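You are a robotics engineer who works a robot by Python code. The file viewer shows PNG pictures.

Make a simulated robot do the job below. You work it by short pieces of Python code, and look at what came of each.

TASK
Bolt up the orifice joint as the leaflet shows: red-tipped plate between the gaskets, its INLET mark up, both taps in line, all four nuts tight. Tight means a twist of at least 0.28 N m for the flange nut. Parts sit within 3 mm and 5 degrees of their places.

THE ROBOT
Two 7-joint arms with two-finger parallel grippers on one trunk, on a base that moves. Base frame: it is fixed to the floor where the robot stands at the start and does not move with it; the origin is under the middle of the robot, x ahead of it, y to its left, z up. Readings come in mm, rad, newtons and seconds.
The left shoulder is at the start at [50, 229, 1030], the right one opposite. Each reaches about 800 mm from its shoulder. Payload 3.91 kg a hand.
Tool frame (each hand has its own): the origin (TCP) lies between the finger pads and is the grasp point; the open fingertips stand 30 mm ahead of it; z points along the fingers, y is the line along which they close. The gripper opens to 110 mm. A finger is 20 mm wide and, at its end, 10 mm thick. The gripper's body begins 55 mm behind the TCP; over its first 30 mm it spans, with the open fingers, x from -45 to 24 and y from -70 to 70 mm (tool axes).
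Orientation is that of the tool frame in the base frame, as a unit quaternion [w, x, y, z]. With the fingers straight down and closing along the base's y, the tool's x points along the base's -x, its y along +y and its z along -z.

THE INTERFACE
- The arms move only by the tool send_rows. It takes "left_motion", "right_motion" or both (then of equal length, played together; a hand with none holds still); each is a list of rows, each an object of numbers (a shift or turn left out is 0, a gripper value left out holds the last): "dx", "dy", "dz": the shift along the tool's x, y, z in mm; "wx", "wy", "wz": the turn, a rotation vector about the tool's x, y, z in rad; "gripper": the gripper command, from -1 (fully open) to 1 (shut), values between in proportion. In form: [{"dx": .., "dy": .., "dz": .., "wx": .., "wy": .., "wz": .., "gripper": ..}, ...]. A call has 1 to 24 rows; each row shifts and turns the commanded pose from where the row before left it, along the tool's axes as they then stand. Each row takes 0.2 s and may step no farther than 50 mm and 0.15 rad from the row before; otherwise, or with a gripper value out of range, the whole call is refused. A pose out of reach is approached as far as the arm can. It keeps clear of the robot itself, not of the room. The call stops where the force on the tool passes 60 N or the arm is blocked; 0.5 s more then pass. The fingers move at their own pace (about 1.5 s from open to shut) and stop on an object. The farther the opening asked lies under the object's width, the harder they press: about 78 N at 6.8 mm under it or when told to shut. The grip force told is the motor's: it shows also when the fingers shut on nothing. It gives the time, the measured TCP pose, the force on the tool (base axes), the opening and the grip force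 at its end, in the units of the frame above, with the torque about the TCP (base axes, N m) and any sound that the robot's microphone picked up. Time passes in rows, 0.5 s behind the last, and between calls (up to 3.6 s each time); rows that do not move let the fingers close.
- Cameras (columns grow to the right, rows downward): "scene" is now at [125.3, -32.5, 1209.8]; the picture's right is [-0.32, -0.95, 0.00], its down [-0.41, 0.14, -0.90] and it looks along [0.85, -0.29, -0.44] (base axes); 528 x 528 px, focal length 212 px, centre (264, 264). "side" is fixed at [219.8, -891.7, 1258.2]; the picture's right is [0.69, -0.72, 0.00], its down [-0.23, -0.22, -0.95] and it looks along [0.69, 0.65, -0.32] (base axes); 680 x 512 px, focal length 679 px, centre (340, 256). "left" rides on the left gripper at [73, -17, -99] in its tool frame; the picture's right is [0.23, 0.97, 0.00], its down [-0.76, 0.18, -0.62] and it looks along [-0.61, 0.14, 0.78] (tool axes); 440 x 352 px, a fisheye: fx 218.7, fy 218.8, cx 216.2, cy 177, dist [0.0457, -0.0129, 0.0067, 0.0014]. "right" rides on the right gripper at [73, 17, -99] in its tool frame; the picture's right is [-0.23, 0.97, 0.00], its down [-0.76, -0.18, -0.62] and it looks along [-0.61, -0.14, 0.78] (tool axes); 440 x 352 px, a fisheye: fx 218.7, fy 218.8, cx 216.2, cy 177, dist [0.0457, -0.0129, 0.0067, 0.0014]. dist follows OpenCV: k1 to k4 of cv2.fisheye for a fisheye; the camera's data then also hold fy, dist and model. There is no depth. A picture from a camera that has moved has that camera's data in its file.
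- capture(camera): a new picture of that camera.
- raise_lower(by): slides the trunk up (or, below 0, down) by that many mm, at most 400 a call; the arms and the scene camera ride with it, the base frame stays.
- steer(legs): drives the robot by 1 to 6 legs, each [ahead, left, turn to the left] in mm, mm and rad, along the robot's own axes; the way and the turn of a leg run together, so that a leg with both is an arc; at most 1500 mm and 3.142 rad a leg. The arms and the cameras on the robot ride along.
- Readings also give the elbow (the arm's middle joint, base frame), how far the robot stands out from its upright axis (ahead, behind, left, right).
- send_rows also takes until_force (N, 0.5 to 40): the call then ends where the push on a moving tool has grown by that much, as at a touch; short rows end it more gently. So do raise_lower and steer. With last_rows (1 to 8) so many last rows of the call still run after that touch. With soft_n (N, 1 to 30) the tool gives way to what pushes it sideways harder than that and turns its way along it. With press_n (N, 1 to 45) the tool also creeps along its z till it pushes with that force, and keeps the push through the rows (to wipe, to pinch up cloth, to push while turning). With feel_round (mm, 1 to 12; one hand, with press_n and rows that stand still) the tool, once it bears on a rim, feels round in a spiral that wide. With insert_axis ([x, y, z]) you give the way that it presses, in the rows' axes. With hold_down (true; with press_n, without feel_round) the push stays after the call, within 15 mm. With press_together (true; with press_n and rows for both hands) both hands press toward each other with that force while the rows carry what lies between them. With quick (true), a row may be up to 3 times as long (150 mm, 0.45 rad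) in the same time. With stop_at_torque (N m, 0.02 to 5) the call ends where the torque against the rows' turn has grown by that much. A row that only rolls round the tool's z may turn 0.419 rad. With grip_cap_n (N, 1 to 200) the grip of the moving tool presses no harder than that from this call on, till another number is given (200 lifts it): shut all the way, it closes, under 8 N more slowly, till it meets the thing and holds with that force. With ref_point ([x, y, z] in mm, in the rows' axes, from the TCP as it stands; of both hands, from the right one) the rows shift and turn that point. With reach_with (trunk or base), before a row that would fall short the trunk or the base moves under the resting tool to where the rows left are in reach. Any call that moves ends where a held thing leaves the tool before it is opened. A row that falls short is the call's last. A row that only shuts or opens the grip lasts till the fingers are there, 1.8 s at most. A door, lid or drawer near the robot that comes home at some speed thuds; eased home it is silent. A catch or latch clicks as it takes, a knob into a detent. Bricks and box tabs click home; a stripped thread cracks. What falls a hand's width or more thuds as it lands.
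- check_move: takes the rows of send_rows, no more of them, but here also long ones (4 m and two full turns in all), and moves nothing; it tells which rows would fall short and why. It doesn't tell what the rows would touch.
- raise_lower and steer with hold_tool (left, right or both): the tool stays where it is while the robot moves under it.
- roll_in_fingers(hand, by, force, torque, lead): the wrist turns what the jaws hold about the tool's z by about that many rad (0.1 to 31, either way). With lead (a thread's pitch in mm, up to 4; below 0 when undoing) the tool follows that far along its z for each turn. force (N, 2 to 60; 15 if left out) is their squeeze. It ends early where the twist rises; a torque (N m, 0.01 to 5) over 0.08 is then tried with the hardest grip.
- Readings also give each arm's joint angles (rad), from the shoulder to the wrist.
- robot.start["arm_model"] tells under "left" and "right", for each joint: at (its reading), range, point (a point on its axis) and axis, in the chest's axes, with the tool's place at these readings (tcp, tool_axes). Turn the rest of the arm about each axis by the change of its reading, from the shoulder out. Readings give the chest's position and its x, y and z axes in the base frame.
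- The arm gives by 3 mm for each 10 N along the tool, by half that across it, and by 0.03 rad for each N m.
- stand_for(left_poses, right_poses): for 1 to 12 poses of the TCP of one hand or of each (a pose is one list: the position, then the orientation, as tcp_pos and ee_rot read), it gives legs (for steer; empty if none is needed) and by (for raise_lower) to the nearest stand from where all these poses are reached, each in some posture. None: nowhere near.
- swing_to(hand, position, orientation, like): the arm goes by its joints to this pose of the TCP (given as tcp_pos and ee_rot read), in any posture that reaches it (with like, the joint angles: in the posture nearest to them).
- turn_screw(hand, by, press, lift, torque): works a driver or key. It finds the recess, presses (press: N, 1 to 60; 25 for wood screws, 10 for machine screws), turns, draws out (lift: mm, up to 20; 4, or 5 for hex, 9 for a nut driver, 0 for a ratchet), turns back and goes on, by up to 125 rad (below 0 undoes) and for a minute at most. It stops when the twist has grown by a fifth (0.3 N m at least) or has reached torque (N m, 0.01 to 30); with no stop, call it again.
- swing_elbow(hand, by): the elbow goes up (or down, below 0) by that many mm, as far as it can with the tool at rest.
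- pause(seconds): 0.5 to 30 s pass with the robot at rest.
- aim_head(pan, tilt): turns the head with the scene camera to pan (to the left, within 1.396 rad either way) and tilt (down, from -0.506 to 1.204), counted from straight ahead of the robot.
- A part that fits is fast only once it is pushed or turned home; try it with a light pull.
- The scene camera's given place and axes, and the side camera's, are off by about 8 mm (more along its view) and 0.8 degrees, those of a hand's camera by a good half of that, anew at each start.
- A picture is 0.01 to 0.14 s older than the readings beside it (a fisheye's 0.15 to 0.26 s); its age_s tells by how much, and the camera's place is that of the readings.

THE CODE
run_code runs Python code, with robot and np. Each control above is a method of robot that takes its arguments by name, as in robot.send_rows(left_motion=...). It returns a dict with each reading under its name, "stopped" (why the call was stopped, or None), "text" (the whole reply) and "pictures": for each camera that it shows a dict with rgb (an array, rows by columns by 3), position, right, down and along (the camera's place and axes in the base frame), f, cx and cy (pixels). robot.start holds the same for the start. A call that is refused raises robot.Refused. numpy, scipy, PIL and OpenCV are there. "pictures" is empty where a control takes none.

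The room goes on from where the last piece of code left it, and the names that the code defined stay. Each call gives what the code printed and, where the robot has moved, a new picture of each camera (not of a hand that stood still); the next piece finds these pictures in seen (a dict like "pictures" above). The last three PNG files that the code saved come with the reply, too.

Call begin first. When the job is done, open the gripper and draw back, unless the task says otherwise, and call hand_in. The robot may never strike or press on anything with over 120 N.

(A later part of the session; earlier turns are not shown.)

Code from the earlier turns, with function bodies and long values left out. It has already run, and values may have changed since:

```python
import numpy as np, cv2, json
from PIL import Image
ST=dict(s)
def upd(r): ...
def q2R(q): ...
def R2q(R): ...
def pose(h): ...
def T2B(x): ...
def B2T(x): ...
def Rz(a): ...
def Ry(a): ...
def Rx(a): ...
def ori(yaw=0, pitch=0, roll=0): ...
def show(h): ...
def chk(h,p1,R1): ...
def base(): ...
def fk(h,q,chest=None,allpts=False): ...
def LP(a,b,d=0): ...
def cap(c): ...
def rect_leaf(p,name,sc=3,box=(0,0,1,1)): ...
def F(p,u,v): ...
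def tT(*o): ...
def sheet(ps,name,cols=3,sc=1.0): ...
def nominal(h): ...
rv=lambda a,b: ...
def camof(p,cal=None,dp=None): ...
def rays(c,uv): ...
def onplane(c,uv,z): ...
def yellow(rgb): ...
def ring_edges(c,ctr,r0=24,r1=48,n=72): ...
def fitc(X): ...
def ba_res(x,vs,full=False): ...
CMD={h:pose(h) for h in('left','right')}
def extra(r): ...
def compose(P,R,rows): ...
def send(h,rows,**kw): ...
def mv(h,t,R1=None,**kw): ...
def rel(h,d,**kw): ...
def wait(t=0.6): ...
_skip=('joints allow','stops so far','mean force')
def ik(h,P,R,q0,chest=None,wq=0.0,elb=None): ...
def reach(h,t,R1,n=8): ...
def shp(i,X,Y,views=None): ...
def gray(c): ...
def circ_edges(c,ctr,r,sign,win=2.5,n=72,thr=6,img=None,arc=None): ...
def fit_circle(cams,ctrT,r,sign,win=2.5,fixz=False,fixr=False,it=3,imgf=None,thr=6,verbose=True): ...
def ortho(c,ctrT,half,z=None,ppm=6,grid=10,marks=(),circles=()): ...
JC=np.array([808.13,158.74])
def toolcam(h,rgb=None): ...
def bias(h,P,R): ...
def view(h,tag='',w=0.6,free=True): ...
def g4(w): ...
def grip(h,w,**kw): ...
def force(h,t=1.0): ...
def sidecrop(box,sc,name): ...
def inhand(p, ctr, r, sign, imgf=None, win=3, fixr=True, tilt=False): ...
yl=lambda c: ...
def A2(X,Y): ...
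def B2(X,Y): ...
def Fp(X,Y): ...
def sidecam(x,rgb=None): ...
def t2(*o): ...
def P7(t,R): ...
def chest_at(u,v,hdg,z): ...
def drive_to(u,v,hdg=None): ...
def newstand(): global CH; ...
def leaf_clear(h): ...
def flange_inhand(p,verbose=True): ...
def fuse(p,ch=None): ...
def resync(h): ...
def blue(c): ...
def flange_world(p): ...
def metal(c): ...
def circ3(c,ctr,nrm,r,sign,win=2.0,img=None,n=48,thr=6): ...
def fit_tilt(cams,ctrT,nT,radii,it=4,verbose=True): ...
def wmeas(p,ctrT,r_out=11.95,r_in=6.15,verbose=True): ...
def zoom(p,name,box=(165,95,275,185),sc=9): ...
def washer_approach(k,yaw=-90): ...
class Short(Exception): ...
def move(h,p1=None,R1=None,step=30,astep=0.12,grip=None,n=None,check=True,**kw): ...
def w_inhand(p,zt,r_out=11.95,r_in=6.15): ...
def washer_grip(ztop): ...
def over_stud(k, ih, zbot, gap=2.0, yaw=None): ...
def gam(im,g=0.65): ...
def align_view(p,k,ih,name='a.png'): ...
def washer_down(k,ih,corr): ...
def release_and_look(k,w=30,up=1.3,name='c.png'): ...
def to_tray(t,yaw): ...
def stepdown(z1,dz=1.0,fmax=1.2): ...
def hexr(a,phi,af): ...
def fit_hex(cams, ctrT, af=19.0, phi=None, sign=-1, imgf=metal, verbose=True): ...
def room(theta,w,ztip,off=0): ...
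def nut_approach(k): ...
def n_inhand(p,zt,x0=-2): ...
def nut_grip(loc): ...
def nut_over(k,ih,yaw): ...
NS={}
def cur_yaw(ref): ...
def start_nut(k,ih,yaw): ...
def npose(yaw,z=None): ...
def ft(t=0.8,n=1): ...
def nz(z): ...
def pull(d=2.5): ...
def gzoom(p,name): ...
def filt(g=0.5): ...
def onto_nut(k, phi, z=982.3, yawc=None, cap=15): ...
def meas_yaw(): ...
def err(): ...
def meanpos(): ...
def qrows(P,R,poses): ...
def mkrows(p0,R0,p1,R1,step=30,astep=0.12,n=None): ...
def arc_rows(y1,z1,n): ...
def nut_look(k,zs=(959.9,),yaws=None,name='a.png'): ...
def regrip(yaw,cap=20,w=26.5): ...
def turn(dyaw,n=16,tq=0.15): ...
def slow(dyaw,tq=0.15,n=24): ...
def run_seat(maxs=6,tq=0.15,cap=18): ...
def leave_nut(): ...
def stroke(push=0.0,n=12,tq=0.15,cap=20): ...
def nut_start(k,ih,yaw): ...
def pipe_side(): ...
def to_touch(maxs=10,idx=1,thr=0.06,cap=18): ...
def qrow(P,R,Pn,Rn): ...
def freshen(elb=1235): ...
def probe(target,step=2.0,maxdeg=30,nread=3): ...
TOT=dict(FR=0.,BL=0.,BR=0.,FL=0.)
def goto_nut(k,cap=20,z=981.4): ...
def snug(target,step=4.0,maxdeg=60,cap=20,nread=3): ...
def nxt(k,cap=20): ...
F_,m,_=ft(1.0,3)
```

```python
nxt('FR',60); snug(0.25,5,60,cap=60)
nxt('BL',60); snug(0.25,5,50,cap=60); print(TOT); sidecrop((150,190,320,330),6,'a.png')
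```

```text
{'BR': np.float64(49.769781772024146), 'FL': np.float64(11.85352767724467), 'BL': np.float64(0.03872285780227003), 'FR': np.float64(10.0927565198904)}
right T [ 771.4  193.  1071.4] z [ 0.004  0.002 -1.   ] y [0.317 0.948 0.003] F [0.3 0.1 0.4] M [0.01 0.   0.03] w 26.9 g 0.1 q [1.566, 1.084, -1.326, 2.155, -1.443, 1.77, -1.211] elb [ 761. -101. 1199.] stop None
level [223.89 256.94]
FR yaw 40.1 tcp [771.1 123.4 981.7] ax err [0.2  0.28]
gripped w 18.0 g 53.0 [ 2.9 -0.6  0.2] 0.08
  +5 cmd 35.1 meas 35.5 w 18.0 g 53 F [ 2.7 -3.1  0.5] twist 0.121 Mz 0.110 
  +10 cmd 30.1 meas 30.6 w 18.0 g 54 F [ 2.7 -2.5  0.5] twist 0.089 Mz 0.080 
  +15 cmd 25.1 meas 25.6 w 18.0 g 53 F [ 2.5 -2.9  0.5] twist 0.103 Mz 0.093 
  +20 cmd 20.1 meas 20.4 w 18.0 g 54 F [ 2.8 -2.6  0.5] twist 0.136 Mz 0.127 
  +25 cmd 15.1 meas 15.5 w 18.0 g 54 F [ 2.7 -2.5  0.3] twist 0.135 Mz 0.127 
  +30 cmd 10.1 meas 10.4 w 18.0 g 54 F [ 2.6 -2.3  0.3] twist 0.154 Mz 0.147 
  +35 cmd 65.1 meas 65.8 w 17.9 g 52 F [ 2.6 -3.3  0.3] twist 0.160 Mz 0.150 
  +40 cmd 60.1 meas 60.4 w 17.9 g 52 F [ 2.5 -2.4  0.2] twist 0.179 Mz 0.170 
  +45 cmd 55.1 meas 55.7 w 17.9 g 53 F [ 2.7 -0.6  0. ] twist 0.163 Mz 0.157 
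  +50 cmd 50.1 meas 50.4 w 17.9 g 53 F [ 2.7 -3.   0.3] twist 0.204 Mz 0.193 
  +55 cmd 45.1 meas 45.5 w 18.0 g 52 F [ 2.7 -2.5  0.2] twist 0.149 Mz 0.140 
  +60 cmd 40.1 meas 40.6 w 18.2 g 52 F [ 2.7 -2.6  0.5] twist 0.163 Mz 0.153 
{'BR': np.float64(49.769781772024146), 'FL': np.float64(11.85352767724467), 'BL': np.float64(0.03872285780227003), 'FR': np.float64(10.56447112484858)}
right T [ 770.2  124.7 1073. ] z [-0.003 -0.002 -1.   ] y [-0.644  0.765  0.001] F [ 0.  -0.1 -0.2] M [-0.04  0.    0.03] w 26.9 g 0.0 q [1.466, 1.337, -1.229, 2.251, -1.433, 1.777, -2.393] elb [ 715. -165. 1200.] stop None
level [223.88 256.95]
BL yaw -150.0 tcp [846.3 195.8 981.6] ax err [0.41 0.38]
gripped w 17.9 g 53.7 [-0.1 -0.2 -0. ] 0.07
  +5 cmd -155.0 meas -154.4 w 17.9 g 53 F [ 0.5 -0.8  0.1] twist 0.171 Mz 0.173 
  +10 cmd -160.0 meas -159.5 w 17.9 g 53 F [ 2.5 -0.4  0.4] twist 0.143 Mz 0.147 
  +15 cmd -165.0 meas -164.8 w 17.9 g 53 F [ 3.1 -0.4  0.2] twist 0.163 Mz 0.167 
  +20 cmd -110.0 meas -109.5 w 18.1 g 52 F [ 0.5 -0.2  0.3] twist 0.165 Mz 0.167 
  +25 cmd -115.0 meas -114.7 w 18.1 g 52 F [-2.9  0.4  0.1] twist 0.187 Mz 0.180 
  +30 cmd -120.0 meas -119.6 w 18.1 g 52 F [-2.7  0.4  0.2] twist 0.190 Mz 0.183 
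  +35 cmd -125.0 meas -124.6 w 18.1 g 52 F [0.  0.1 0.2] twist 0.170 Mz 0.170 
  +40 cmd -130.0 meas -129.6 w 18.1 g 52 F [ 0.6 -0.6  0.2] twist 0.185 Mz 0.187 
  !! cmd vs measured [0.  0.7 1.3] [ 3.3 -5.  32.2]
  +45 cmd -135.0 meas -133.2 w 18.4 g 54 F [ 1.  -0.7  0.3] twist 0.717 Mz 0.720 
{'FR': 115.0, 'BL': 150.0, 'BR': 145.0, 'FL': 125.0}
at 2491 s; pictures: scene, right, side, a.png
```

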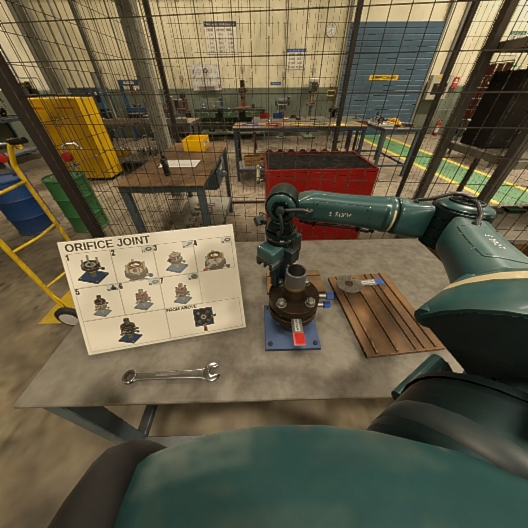

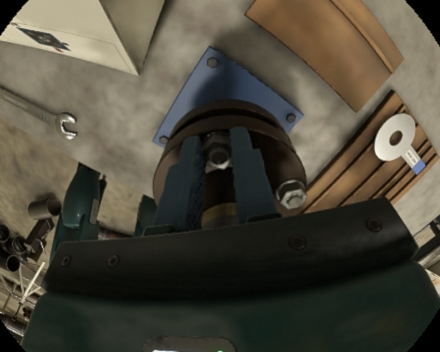

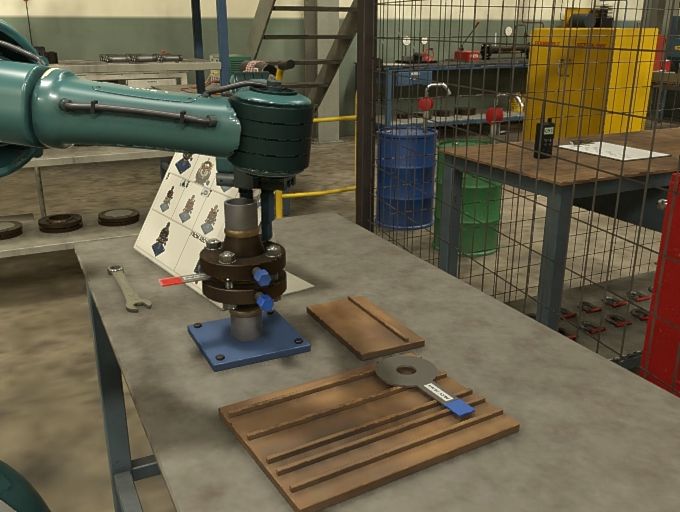

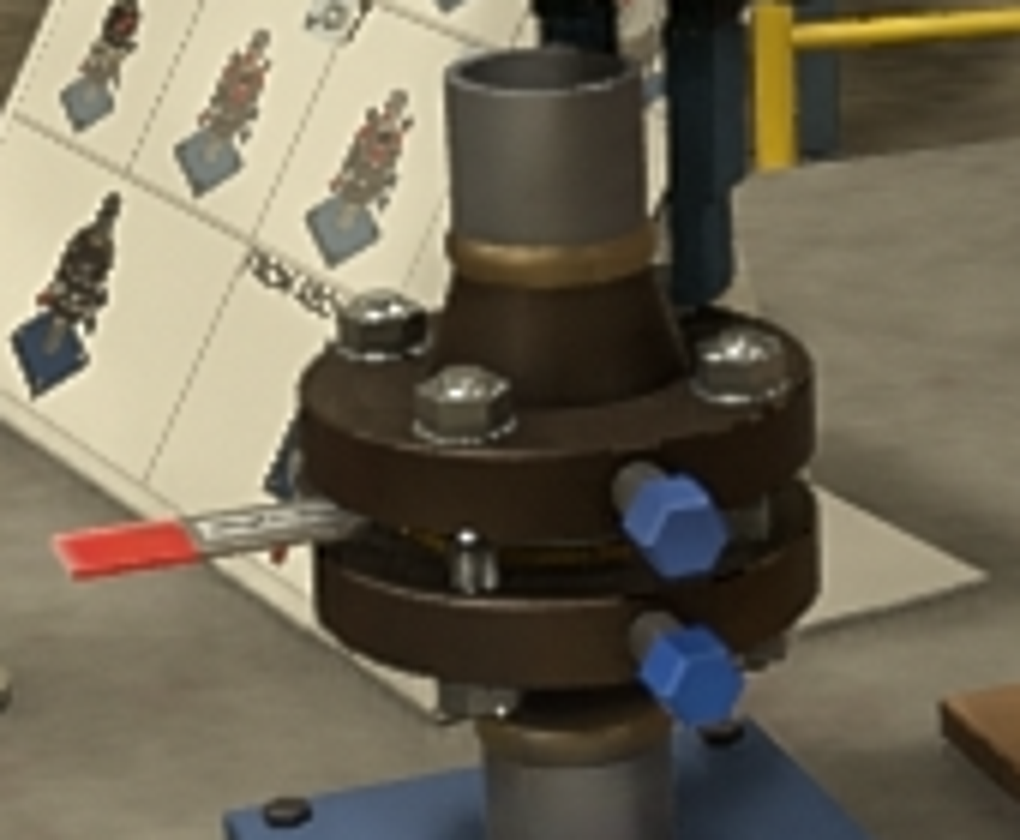

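```python
F_,m,M=ft(1.0,3); print(F_.round(1),m,meas_yaw(),ST['right_width']); print(ST['text'][-900:])
```

```text
[ 1.  -0.6  0.2] 0.6570391293484874 -133.47941584026685 18.4
clock: 0.0
left_tcp_pos: [282.5, 56.0, 1170.8]
left_ee_rot: [0.0, -0.001, 1.0, 0.0]
left_wrist_force: [0.4, -0.2, 0.9]
left_wrist_torque: [-0.04, 0.0, -0.02]
left_width: 109.9
left_finger_force: 0.1
left_joint angles: [2.244, 0.365, -1.21, 1.667, -0.806, 2.011, -1.538]
left_elbow: [278.7, 321.3, 1218.4]
right_tcp_pos: [328.1, -255.4, 1144.9]
right_ee_rot: [0.0, 0.0, 1.0, 0.0]
right_wrist_force: [0.3, 0.6, 0.2]
right_wrist_torque: [-0.02, 0.01, 0.04]
right_width: 110.1
right_finger_force: 0.0
right_joint angles: [-0.154, 2.37, 0.768, 1.785, -0.661, 1.78, -2.435]
right_elbow: [98.3, -436.7, 1252.8]
trunk travel left (down, up): [-250.0, 253.0]
robot x, y, heading: [2.8, 0.5, 0.004]
stands out: [376.0, 295.0, 388.0, 510.0]
chest position: [0.1, -0.0, 1030.5]
chest axes: [[1.0, 0.0, 0.0], [0.0, 1.0, 0.0], [0.0, 0.0, 1.0]]
head pan, tilt: [-0.326, 0.452]
at 2494 s; pictures: scene, side
```

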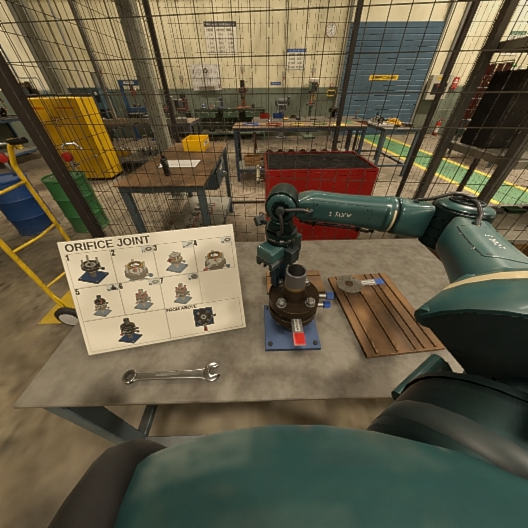

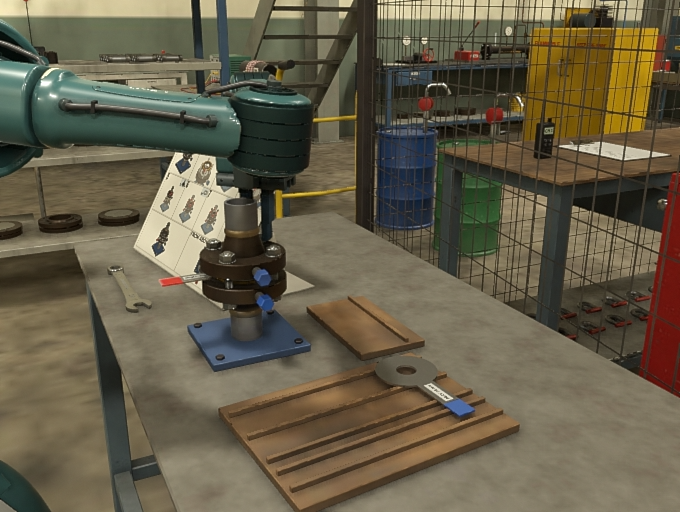

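```python
print(_skip)
def unload():
    for i in range(5):
        F_,m,_=ft(0.5,2)
        if m<0.2: break
        y=NS['yaw']+1.0; send('right',arc_rows(y,NS['z'],1)); NS['yaw']=y
    print('  unloaded at',round(NS['yaw'],1),round(m,2))
unload()
nxt('FR',60); snug(0.42,2,50,cap=60,nread=2); print(TOT)
```

```text
('joints allow', 'stops so far', 'mean force')
  unloaded at -131.0 0.15
{'BR': np.float64(49.769781772024146), 'FL': np.float64(11.85352767724467), 'BL': np.float64(19.245058584695073), 'FR': np.float64(10.56447112484858)}
right T [ 845.9  196.3 1071.9] z [ 0.006  0.002 -1.   ] y [ 0.757 -0.653  0.003] F [ 1.   0.3 -0.8] M [0.   0.   0.01] w 27.0 g 0.0 q [1.663, 1.045, -1.471, 1.883, -1.475, 1.723, 0.51] elb [ 764.  -89. 1213.] stop None
level [223.86 257.03]
FR yaw 40.6 tcp [770.6 123.  981.2] ax err [-0.4  -0.06]
gripped w 18.0 g 53.3 [ 0.1 -2.9  0.5] 0.12
  +2 cmd 38.6 meas 39.0 w 18.0 g 53 F [ 0.1 -3.3  0.5] twist 0.217 Mz 0.210 
  +4 cmd 36.6 meas 37.1 w 18.0 g 54 F [ 0.4 -3.4  0.2] twist 0.243 Mz 0.235 
  +6 cmd 34.6 meas 34.8 w 18.0 g 54 F [ 0.4 -3.2  0.6] twist 0.237 Mz 0.230 
  +8 cmd 32.6 meas 32.9 w 18.0 g 54 F [ 0.3 -0.5  0.2] twist 0.241 Mz 0.240 
  +10 cmd 30.6 meas 30.6 w 18.3 g 53 F [-0.1 -2.7 -0.1] twist 0.241 Mz 0.235 
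  +12 cmd 28.6 meas 28.8 w 18.3 g 54 F [ 0.1 -3.6 -0.1] twist 0.263 Mz 0.255 
  +14 cmd 26.6 meas 27.2 w 18.3 g 54 F [ 0.3 -3.6  0. ] twist 0.204 Mz 0.195 
  +16 cmd 24.6 meas 25.0 w 18.3 g 54 F [ 0.5 -3.5  0. ] twist 0.259 Mz 0.250 
  +18 cmd 22.6 meas 23.0 w 18.3 g 54 F [ 0.3 -3.7  0.6] twist 0.244 Mz 0.235 
  +20 cmd 20.6 meas 21.8 w 18.4 g 55 F [ 1.  -3.6  0.3] twist 0.745 Mz 0.735 
{'FR': 135.0, 'BL': 150.0, 'BR': 145.0, 'FL': 125.0}
at 2544 s; pictures: scene, right, side
```

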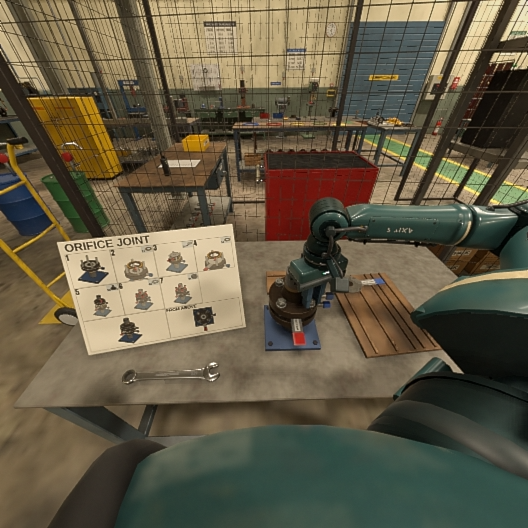

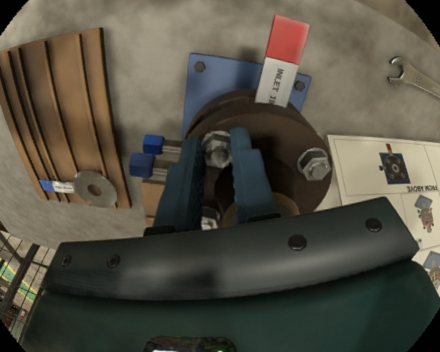

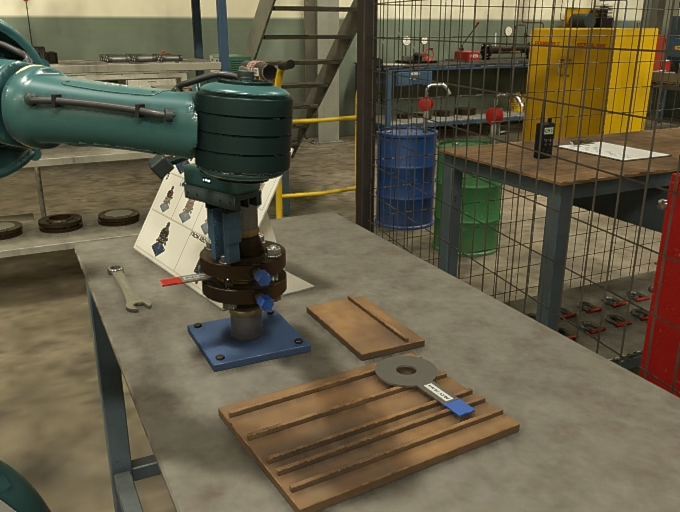

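```python
F_,m,M=ft(1.0,3); print('FR holds',round(m,3)); unload()
nxt('BR',60); snug(0.42,2.5,50,cap=60,nread=2); print(TOT)
```

```text
FR holds 0.636
  unloaded at 22.6 0.19
{'BR': np.float64(49.769781772024146), 'FL': np.float64(11.85352767724467), 'BL': np.float64(19.245058584695073), 'FR': np.float64(52.68853894424029)}
right T [ 770.6  123.4 1071.7] z [ 0.001 -0.004 -1.   ] y [-0.386  0.923 -0.004] F [0.2 0.5 0.5] M [-0.01  0.01 -0.03] w 27.0 g 0.0 q [1.576, 1.344, -1.34, 2.255, -1.421, 1.754, -2.087] elb [ 714. -167. 1205.] stop None
level [223.96 257.04]
BR yaw -220.2 tcp [845.1 122.3 981.6] ax err [0.19 0.05]
gripped w 17.8 g 54.4 [0.1 0.3 0.2] 0.03
  +2 cmd -222.7 meas -222.9 w 17.8 g 54 F [-0.2 -0.1  0.1] twist 0.054 Mz 0.055 
  +5 cmd -225.2 meas -225.2 w 17.8 g 54 F [-0.1 -0.4  0. ] twist 0.059 Mz 0.060 
  +8 cmd -227.7 meas -227.7 w 17.8 g 54 F [ 0.4 -0.2  0. ] twist 0.080 Mz 0.080 
  +10 cmd -230.2 meas -230.4 w 17.8 g 54 F [-0.1 -0.1  0.2] twist 0.110 Mz 0.110 
  +12 cmd -232.7 meas -232.6 w 17.8 g 54 F [-0.5 -0.3  0.2] twist 0.089 Mz 0.090 
  +15 cmd -235.2 meas -235.4 w 17.8 g 54 F [-0.  -0.1 -0. ] twist 0.110 Mz 0.110 
  +18 cmd -237.7 meas -237.6 w 17.8 g 54 F [-0.1 -0.1  0.2] twist 0.090 Mz 0.090 
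  +20 cmd -240.2 meas -240.2 w 17.8 g 54 F [-0.2 -0.1 -0.1] twist 0.090 Mz 0.090 
  +22 cmd -242.7 meas -242.7 w 17.8 g 55 F [-0.1 -0.  -0.2] twist 0.095 Mz 0.095 
  +25 cmd -245.2 meas -245.3 w 17.8 g 54 F [ 0.1  0.1 -0. ] twist 0.090 Mz 0.090 
  +28 cmd -247.7 meas -247.4 w 17.8 g 53 F [ 0.2 -0.1 -0.1] twist 0.105 Mz 0.105 
  +30 cmd -250.2 meas -250.0 w 17.8 g 54 F [-0.1  0.   0.2] twist 0.120 Mz 0.120 
  +32 cmd -252.7 meas -252.6 w 17.8 g 53 F [-0.1 -0.1  0.2] twist 0.135 Mz 0.135 
  +35 cmd -255.2 meas -255.1 w 17.8 g 53 F [0.2 0.1 0. ] twist 0.121 Mz 0.120 
  +38 cmd -197.7 meas -197.5 w 17.9 g 54 F [-0.1 -0.5  0.2] twist 0.124 Mz 0.125 
  +40 cmd -200.2 meas -200.0 w 17.9 g 54 F [-0.  -0.4  0. ] twist 0.129 Mz 0.130 
  +42 cmd -202.7 meas -202.6 w 17.9 g 54 F [ 0.  -0.4  2.4] twist 0.124 Mz 0.125 
  +45 cmd -205.2 meas -205.0 w 17.9 g 54 F [ 0.4 -0.2  2.7] twist 0.125 Mz 0.125 
  +48 cmd -207.7 meas -207.5 w 17.9 g 54 F [ 0.4 -0.5  2.4] twist 0.159 Mz 0.160 
  +50 cmd -210.2 meas -210.0 w 17.9 g 54 F [ 0.2 -0.4  0.2] twist 0.119 Mz 0.120 
{'FR': 135.0, 'BL': 150.0, 'BR': 195.0, 'FL': 125.0}
at 2620 s; pictures: scene, right, side
```

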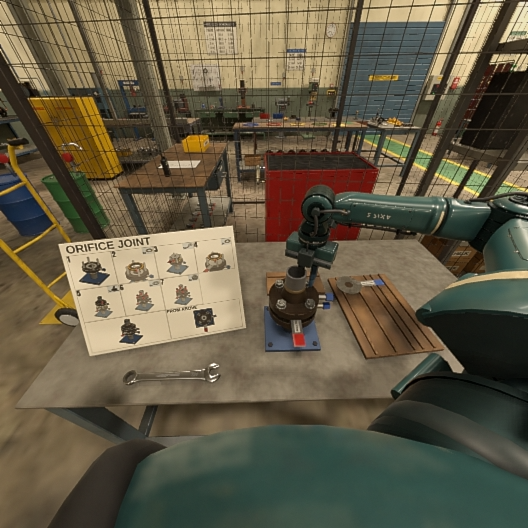

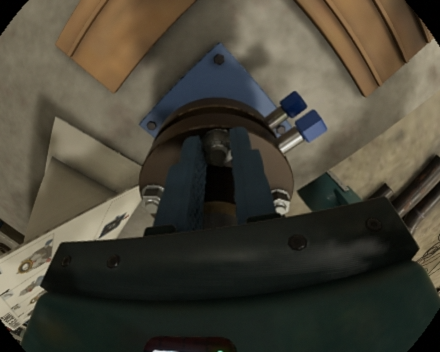

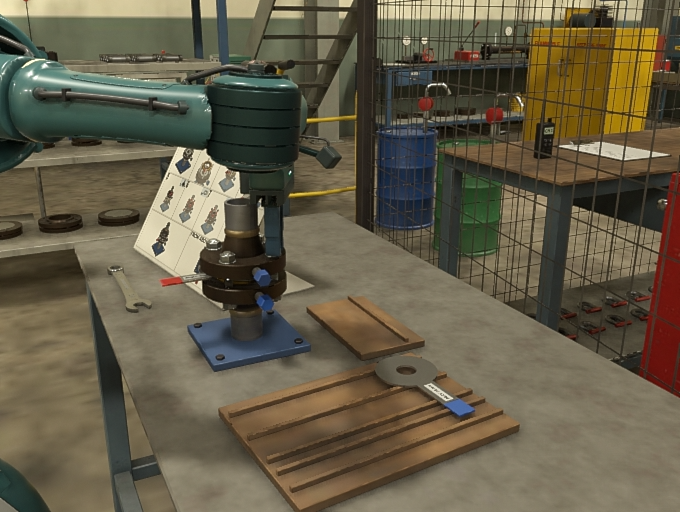

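```python
nxt('FL',60); snug(0.42,2.5,60,cap=60,nread=2); print(TOT)
```

```text
{'BR': np.float64(59.971784656855846), 'FL': np.float64(11.85352767724467), 'BL': np.float64(19.245058584695073), 'FR': np.float64(52.68853894424029)}
right T [ 843.4  123.3 1072.6] z [-0.002  0.    -1.   ] y [-0.506 -0.863  0.001] F [-0.8 -0.2  0.6] M [ 0.02 -0.02  0.02] w 26.9 g 0.0 q [1.646, 1.278, -1.466, 1.981, -1.478, 1.723, 1.765] elb [ 728. -151. 1216.] stop None
level [224.07 257.18]
FL yaw -18.1 tcp [771.1 194.2 981.2] ax err [0.11 0.01]
gripped w 18.0 g 54.1 [-0.2  0.1  0.1] 0.08
  +2 cmd -20.6 meas -20.5 w 18.0 g 54 F [ 0.4  0.1 -0.1] twist 0.124 Mz 0.125 
  +5 cmd -23.1 meas -22.8 w 18.0 g 54 F [ 0.2 -0.   0.1] twist 0.105 Mz 0.105 
  +8 cmd -25.6 meas -25.6 w 18.0 g 54 F [0.4 0.5 0.2] twist 0.129 Mz 0.130 
  +10 cmd -28.1 meas -27.9 w 18.0 g 54 F [0.4 0.1 0. ] twist 0.124 Mz 0.125 
  +12 cmd -30.6 meas -30.5 w 18.0 g 54 F [-0.1  0.4 -0. ] twist 0.164 Mz 0.165 
  +15 cmd -33.1 meas -32.8 w 18.0 g 53 F [ 0.4  0.2 -0.2] twist 0.164 Mz 0.165 
  +18 cmd -35.6 meas -35.4 w 18.0 g 53 F [ 0.2 -0.2  0.3] twist 0.130 Mz 0.130 
  +20 cmd -38.1 meas -38.2 w 18.0 g 54 F [ 0.3 -0.2 -0.2] twist 0.155 Mz 0.155 
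  +22 cmd -40.6 meas -40.4 w 18.0 g 53 F [-0.6 -0.1 -0.1] twist 0.161 Mz 0.160 
  +25 cmd -43.1 meas -43.1 w 18.0 g 53 F [ 0.6 -0.   0.1] twist 0.159 Mz 0.160 
  +28 cmd -45.6 meas -45.5 w 18.0 g 53 F [ 0.4  0.1 -0.1] twist 0.184 Mz 0.185 
  +30 cmd -48.1 meas -48.1 w 18.0 g 53 F [ 0.6  0.4 -0.1] twist 0.183 Mz 0.185 
  +32 cmd -50.6 meas -50.6 w 18.0 g 53 F [0.4 0.3 0.1] twist 0.204 Mz 0.205 
  +35 cmd -53.1 meas -53.0 w 18.0 g 54 F [0.6 0.3 0.3] twist 0.173 Mz 0.175 
  +38 cmd -55.6 meas -55.6 w 18.0 g 54 F [ 0.2 -0.1  0.3] twist 0.155 Mz 0.155 
  +40 cmd -58.1 meas -57.7 w 18.0 g 53 F [-2.6 -0.1 -0.1] twist 0.291 Mz 0.285 
  +42 cmd -60.6 meas -59.3 w 18.2 g 55 F [ 0.1 -0.6 -0. ] twist 0.701 Mz 0.700 
{'FR': 135.0, 'BL': 150.0, 'BR': 195.0, 'FL': 167.5}
at 2679 s; pictures: scene, right, side
```

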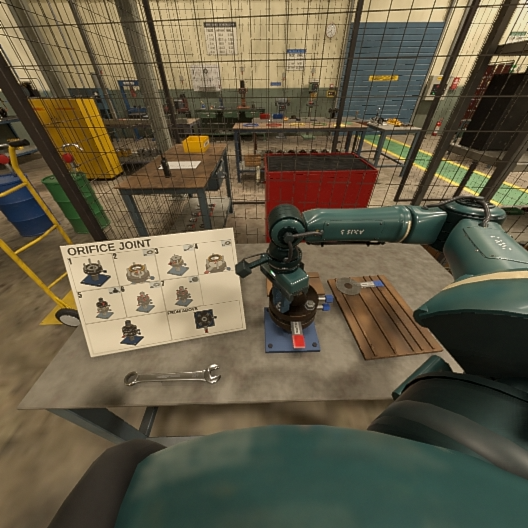

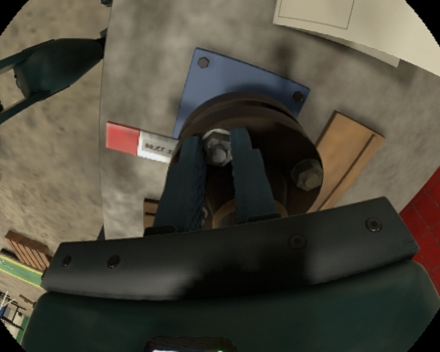

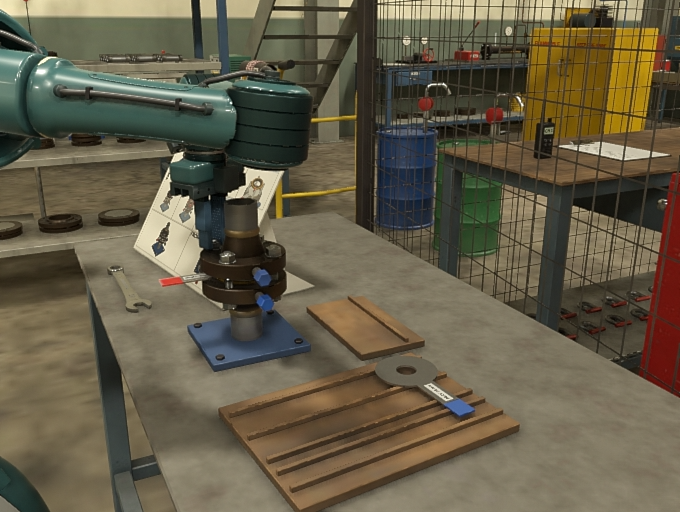

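```python
F_,m,M=ft(1.0,3); print('FL holds',round(m,3)); unload()
nxt('BR',60); snug(0.42,2.5,80,cap=60,nread=2); print(TOT)
```

```text
FL holds 0.609
  unloaded at -58.6 0.16
{'BR': np.float64(59.971784656855846), 'FL': np.float64(31.728139136865963), 'BL': np.float64(19.245058584695073), 'FR': np.float64(52.68853894424029)}
right T [ 772.9  194.9 1072.4] z [-0.001 -0.002 -1.   ] y [ 0.854  0.52  -0.002] F [0.  0.8 0.6] M [0.02 0.01 0.  ] w 27.4 g 0.2 q [1.674, 1.086, -1.454, 2.143, -1.415, 1.719, -0.52] elb [ 762. -104. 1213.] stop None
level [224.13 257.2 ]
BR yaw -210.0 tcp [845.2 122.5 981.2] ax err [ 0.06 -0.1 ]
gripped w 17.7 g 53.3 [ 0.2 -0.1  0.1] 0.03
  +2 cmd -212.5 meas -212.0 w 17.7 g 53 F [ 0.  -0.5  0.1] twist 0.154 Mz 0.155 
  +5 cmd -215.0 meas -214.6 w 18.1 g 53 F [ 0.1 -3.   0.4] twist 0.154 Mz 0.160 
  +8 cmd -217.5 meas -217.1 w 18.1 g 54 F [-0.2 -2.9  0.1] twist 0.189 Mz 0.195 
  +10 cmd -220.0 meas -219.9 w 18.1 g 53 F [ 0.3 -0.   0.1] twist 0.205 Mz 0.205 
  +12 cmd -222.5 meas -222.0 w 18.1 g 53 F [-0.3 -0.3  0.4] twist 0.169 Mz 0.170 
  +15 cmd -225.0 meas -224.6 w 18.1 g 54 F [ 0.4 -0.4  0.2] twist 0.170 Mz 0.170 
  +18 cmd -227.5 meas -227.3 w 18.1 g 53 F [-0.  -2.9  0.3] twist 0.200 Mz 0.205 
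  +20 cmd -230.0 meas -229.8 w 18.1 g 54 F [ 0.1  0.3 -0.1] twist 0.181 Mz 0.180 
  +22 cmd -232.5 meas -232.5 w 18.1 g 54 F [ 0.1 -0.3  0.4] twist 0.185 Mz 0.185 
  +25 cmd -235.0 meas -234.8 w 18.1 g 54 F [-1.9 -0.5  0. ] twist 0.215 Mz 0.220 
  +28 cmd -237.5 meas -237.2 w 18.1 g 54 F [-0.1 -0.1  0.2] twist 0.205 Mz 0.205 
  +30 cmd -240.0 meas -239.5 w 18.1 g 54 F [-0.1 -0.5 -0. ] twist 0.224 Mz 0.225 
  +32 cmd -242.5 meas -241.2 w 18.3 g 54 F [-0.1 -0.2  0.5] twist 0.604 Mz 0.605 
{'FR': 135.0, 'BL': 150.0, 'BR': 227.5, 'FL': 167.5}
at 2733 s; pictures: scene, right, side
```

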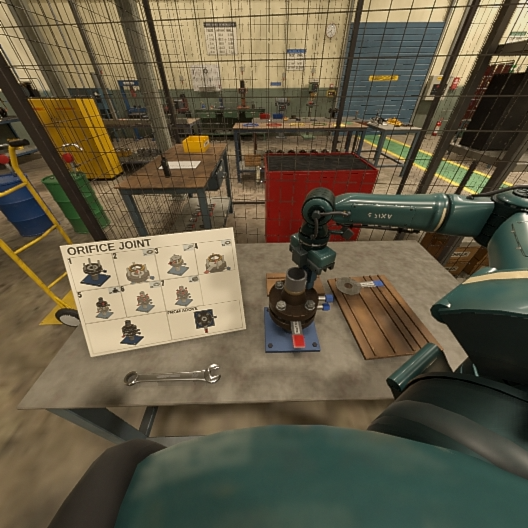

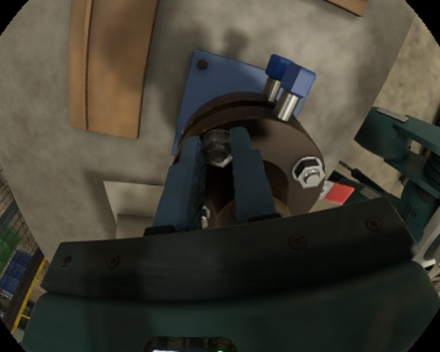

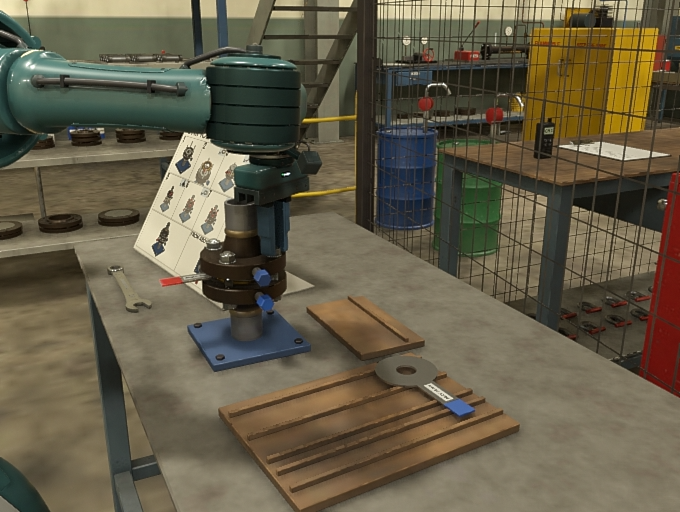

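```python
F_,m,M=ft(1.0,3); print('BR holds',round(m,3))
if m<0.55: snug(0.55,0.7,3,cap=60,nread=3); print('BR holds',round(ft(1.0,3)[1],3))
unload()
for k in ('BL','FR'):
    nxt(k,60); snug(0.52,1.0,30,cap=60,nread=2); print(k,'holds',round(ft(1.0,3)[1],3)); unload()
print(TOT)
```

```text
BR holds 0.566
  unloaded at -240.5 0.1
{'BR': np.float64(29.688913531072842), 'FL': np.float64(31.728139136865963), 'BL': np.float64(19.245058584695073), 'FR': np.float64(52.68853894424029)}
right T [ 844.7  123.5 1072.3] z [ 0.  0. -1.] y [-0.869 -0.495  0.   ] F [ 0.7 -0.1 -0.3] M [-0.02  0.02 -0.01] w 27.1 g 0.0 q [1.648, 1.271, -1.438, 1.976, -1.47, 1.752, 2.292] elb [ 729. -148. 1208.] stop None
level [224.23 257.26]
BL yaw -130.8 tcp [845.3 196.  981.9] ax err [-0.07 -0.08]
gripped w 18.1 g 53.8 [-2.9  0.5  0.2] 0.13
  +1 cmd -131.8 meas -130.6 w 18.1 g 54 F [-2.6 -0.3 -0.1] twist 0.620 Mz 0.615 
BL holds 0.564
  unloaded at -130.8 0.19
{'BR': np.float64(29.688913531072842), 'FL': np.float64(31.728139136865963), 'BL': np.float64(19.606562012020675), 'FR': np.float64(52.68853894424029)}
right T [ 847.   195.3 1071.3] z [-0.003  0.001 -1.   ] y [ 0.755 -0.656 -0.002] F [ 0.  -0.4 -0.1] M [-0.05  0.01 -0.01] w 26.9 g 0.1 q [1.607, 1.045, -1.41, 1.88, -1.491, 1.745, 0.511] elb [ 768.  -90. 1208.] stop None
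level [224.22 257.28]
FR yaw 22.7 tcp [770.6 123.7 981.2] ax err [ 0.04 -0.08]
gripped w 18.0 g 53.6 [ 0.3 -3.5  0.6] 0.15
  +1 cmd 21.7 meas 22.8 w 18.4 g 54 F [ 0.8 -3.8  0.3] twist 0.605 Mz 0.595 
FR holds 0.583
  unloaded at 22.7 0.19
{'FR': 136.0, 'BL': 151.0, 'BR': 227.5, 'FL': 167.5}
at 2794 s; pictures: scene, right, side
```

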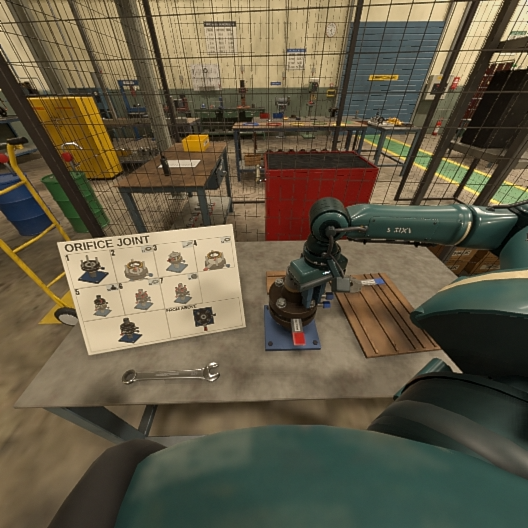

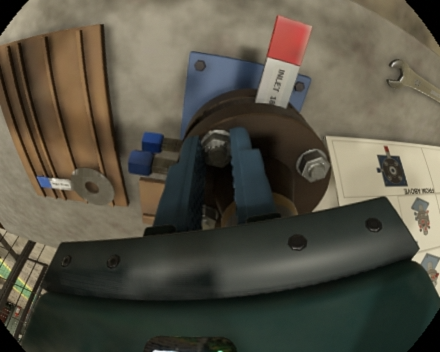

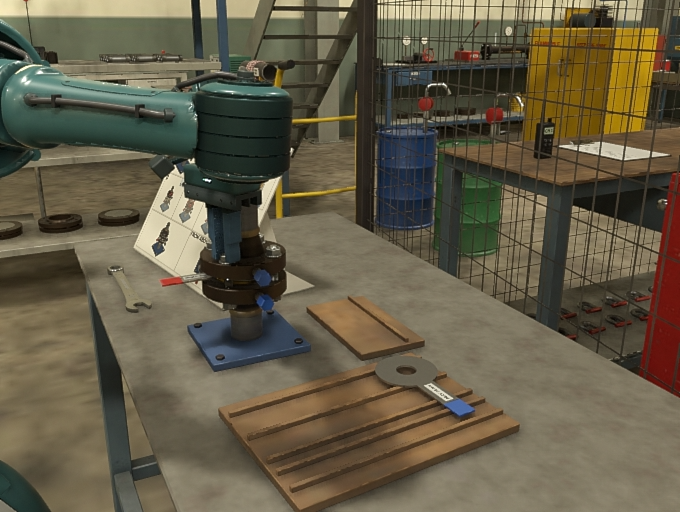

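```python
for k in ('FL','BR'):
    nxt(k,60); snug(0.5,1.0,30,cap=60,nread=2); print(k,'holds',round(ft(1.0,3)[1],3)); unload()
leave_nut(); freshen(1215); print(pipe_side(),TOT)
```

```text
{'BR': np.float64(29.688913531072842), 'FL': np.float64(31.728139136865963), 'BL': np.float64(19.606562012020675), 'FR': np.float64(53.146886871160746)}
right T [ 771.6  125.3 1072.5] z [ 0.004 -0.    -1.   ] y [-0.389  0.921 -0.002] F [ 0.2 -0.2  0. ] M [-0.   -0.02  0.01] w 27.0 g 0.1 q [1.883, 1.342, -1.644, 2.246, -1.372, 1.709, -2.103] elb [ 708. -172. 1218.] stop None
level [224.32 257.24]
FL yaw -58.3 tcp [772.6 195.7 981.2] ax err [0.45 0.11]
gripped w 17.9 g 53.9 [-0.3 -0.2  0.1] 0.27
  +1 cmd -59.3 meas -58.1 w 17.9 g 54 F [ 0.7 -0.4  0.2] twist 0.554 Mz 0.555 
FL holds 0.546
  unloaded at -57.3 0.05
{'BR': np.float64(29.688913531072842), 'FL': np.float64(32.30074173786855), 'BL': np.float64(19.606562012020675), 'FR': np.float64(53.146886871160746)}
right T [ 773.9  196.8 1072.2] z [-0.001  0.003 -1.   ] y [0.845 0.534 0.   ] F [-0.   0.1  0.4] M [-0.03 -0.   -0.04] w 27.1 g 0.0 q [1.808, 1.086, -1.607, 2.142, -1.382, 1.655, -0.552] elb [ 757. -105. 1232.] stop None
level [224.29 257.26]
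BR yaw -240.3 tcp [844.3 121.4 981.3] ax err [ 0.07 -0.27]
gripped w 17.9 g 53.0 [0.5 0.4 0. ] 0.08
  +1 cmd -241.3 meas -240.4 w 17.9 g 54 F [ 0.5 -0.5  0.3] twist 0.506 Mz 0.505 
BR holds 0.483
  unloaded at -240.3 0.08
{'BR': np.float64(29.614755319244125), 'FL': np.float64(32.30074173786855), 'BL': np.float64(19.606562012020675), 'FR': np.float64(53.146886871160746)}
right T [ 844.5  122.2 1073.2] z [-0.003 -0.001 -1.   ] y [-0.869 -0.494  0.003] F [-1.  -0.9  0.7] M [ 0.01 -0.01  0.01] w 26.8 g 0.0 q [1.918, 1.272, -1.745, 1.974, -1.414, 1.679, 2.276] elb [ 722. -154. 1228.] stop None
[224.29 257.27] {'FR': 136.0, 'BL': 151.0, 'BR': 228.5, 'FL': 168.5}
at 2861 s; pictures: scene, right, side
```

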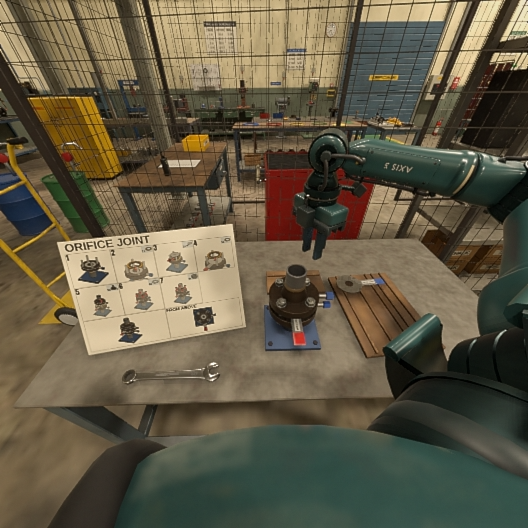

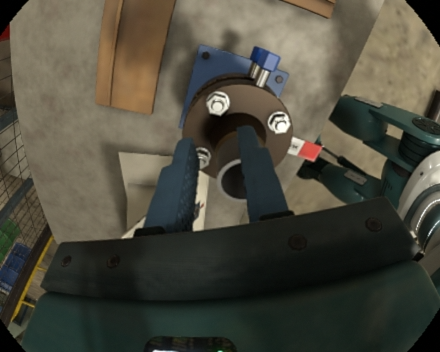

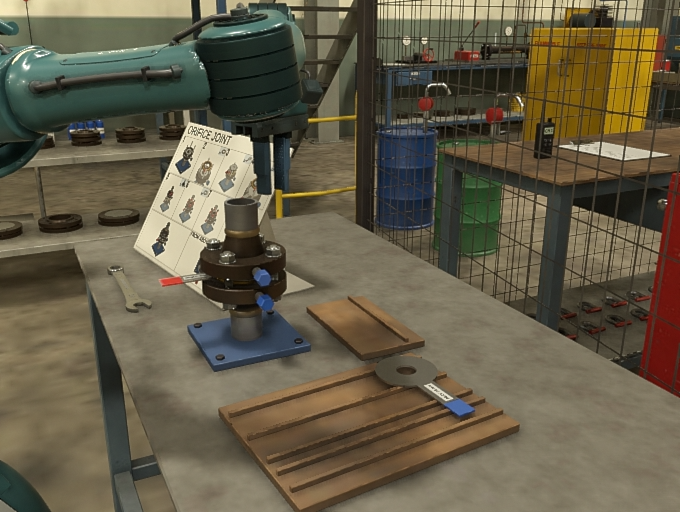

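```python
grip('right',100,grip_cap_n=200)
cams=[]
def cam_at(u,v,z,yaw):
    R=ori(yaw); off=B2T(R@np.array([73,17,-99.])); mv('right',[u-off[0],v-off[1],z],R); p=view('right'); cams.append(camof(p)); return p
p1=cam_at(JC[0],JC[1]-90,1075,-240)
p2=cam_at(JC[0]+5,JC[1]-5,1085,-200)
p3=cam_at(JC[0]-100,JC[1],1075,-20) if False else None
Image.fromarray(np.hstack([gam(ortho(cams[0],[JC[0],JC[1]-80,935],45,ppm=8,grid=10)),gam(ortho(cams[1],[*JC,947],90,ppm=4,grid=20))])).save('a.png')
```

```text
at 2866 s; pictures: scene, right, side, a.png
```

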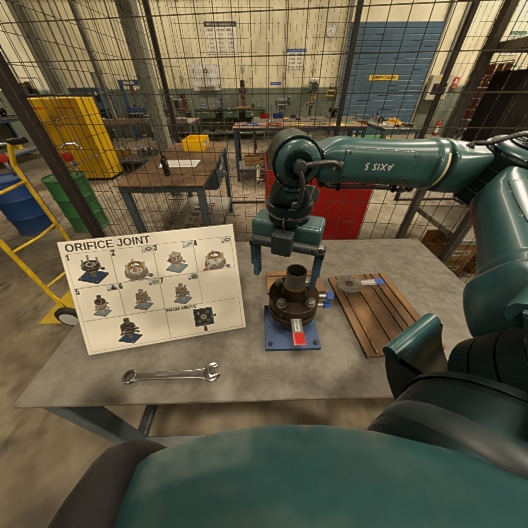

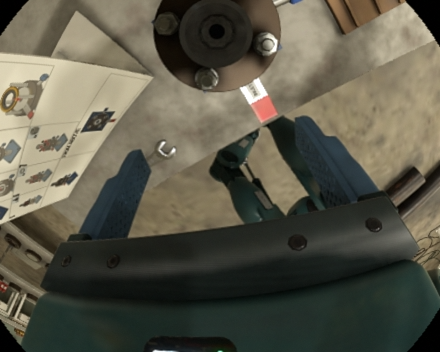

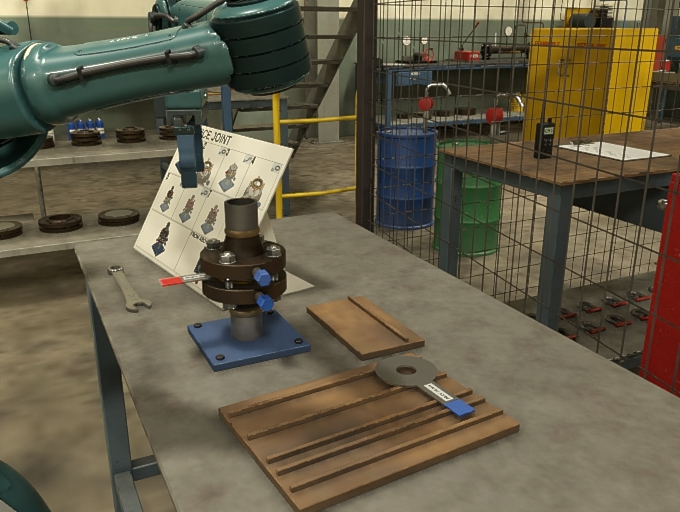

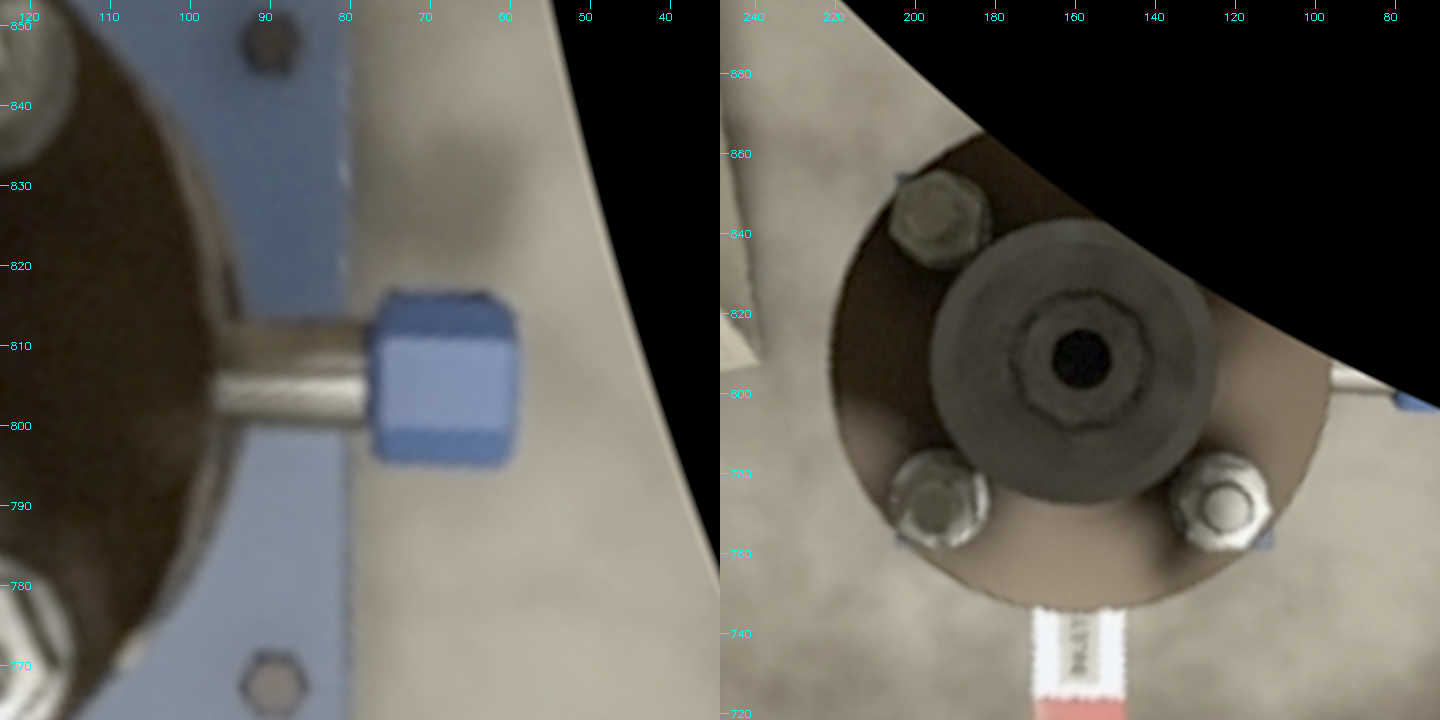

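```python
c=B2T(CMD['right'][0]); mv('right',[JC[0],JC[1]-10,1090],ori(-110)); mv('right',[JC[0],JC[1],1090],ori(-10))
p3=cam_at(JC[0]-120,JC[1],1075,-10); p4=cam_at(JC[0]-75,JC[1]-60,1075,40)
fit_circle(cams,[*JC,1023.6],25.0,0,win=3,fixz=False)
fit_circle(cams,[*JC,946.6],62.0,0,win=2.5,fixz=True)
Image.fromarray(np.hstack([gam(ortho(cams[2],[JC[0]-85,JC[1],920.5],50,ppm=7,grid=10)),gam(ortho(cams[3],[JC[0]-20,JC[1]-20,947],100,ppm=3.5,grid=20))])).save('a.png')
sidecrop((150,190,320,330),6,'b.png')
```

```text
circle [ 807.76  158.83 1022.92] r 24.07 n [45, 52, 51, 56] mad 0.15
circle [807.82 159.01 946.6 ] r 62.95 n [59, 48, 46, 59] mad 0.34
at 2876 s; pictures: scene, right, side, a.png, b.png
```

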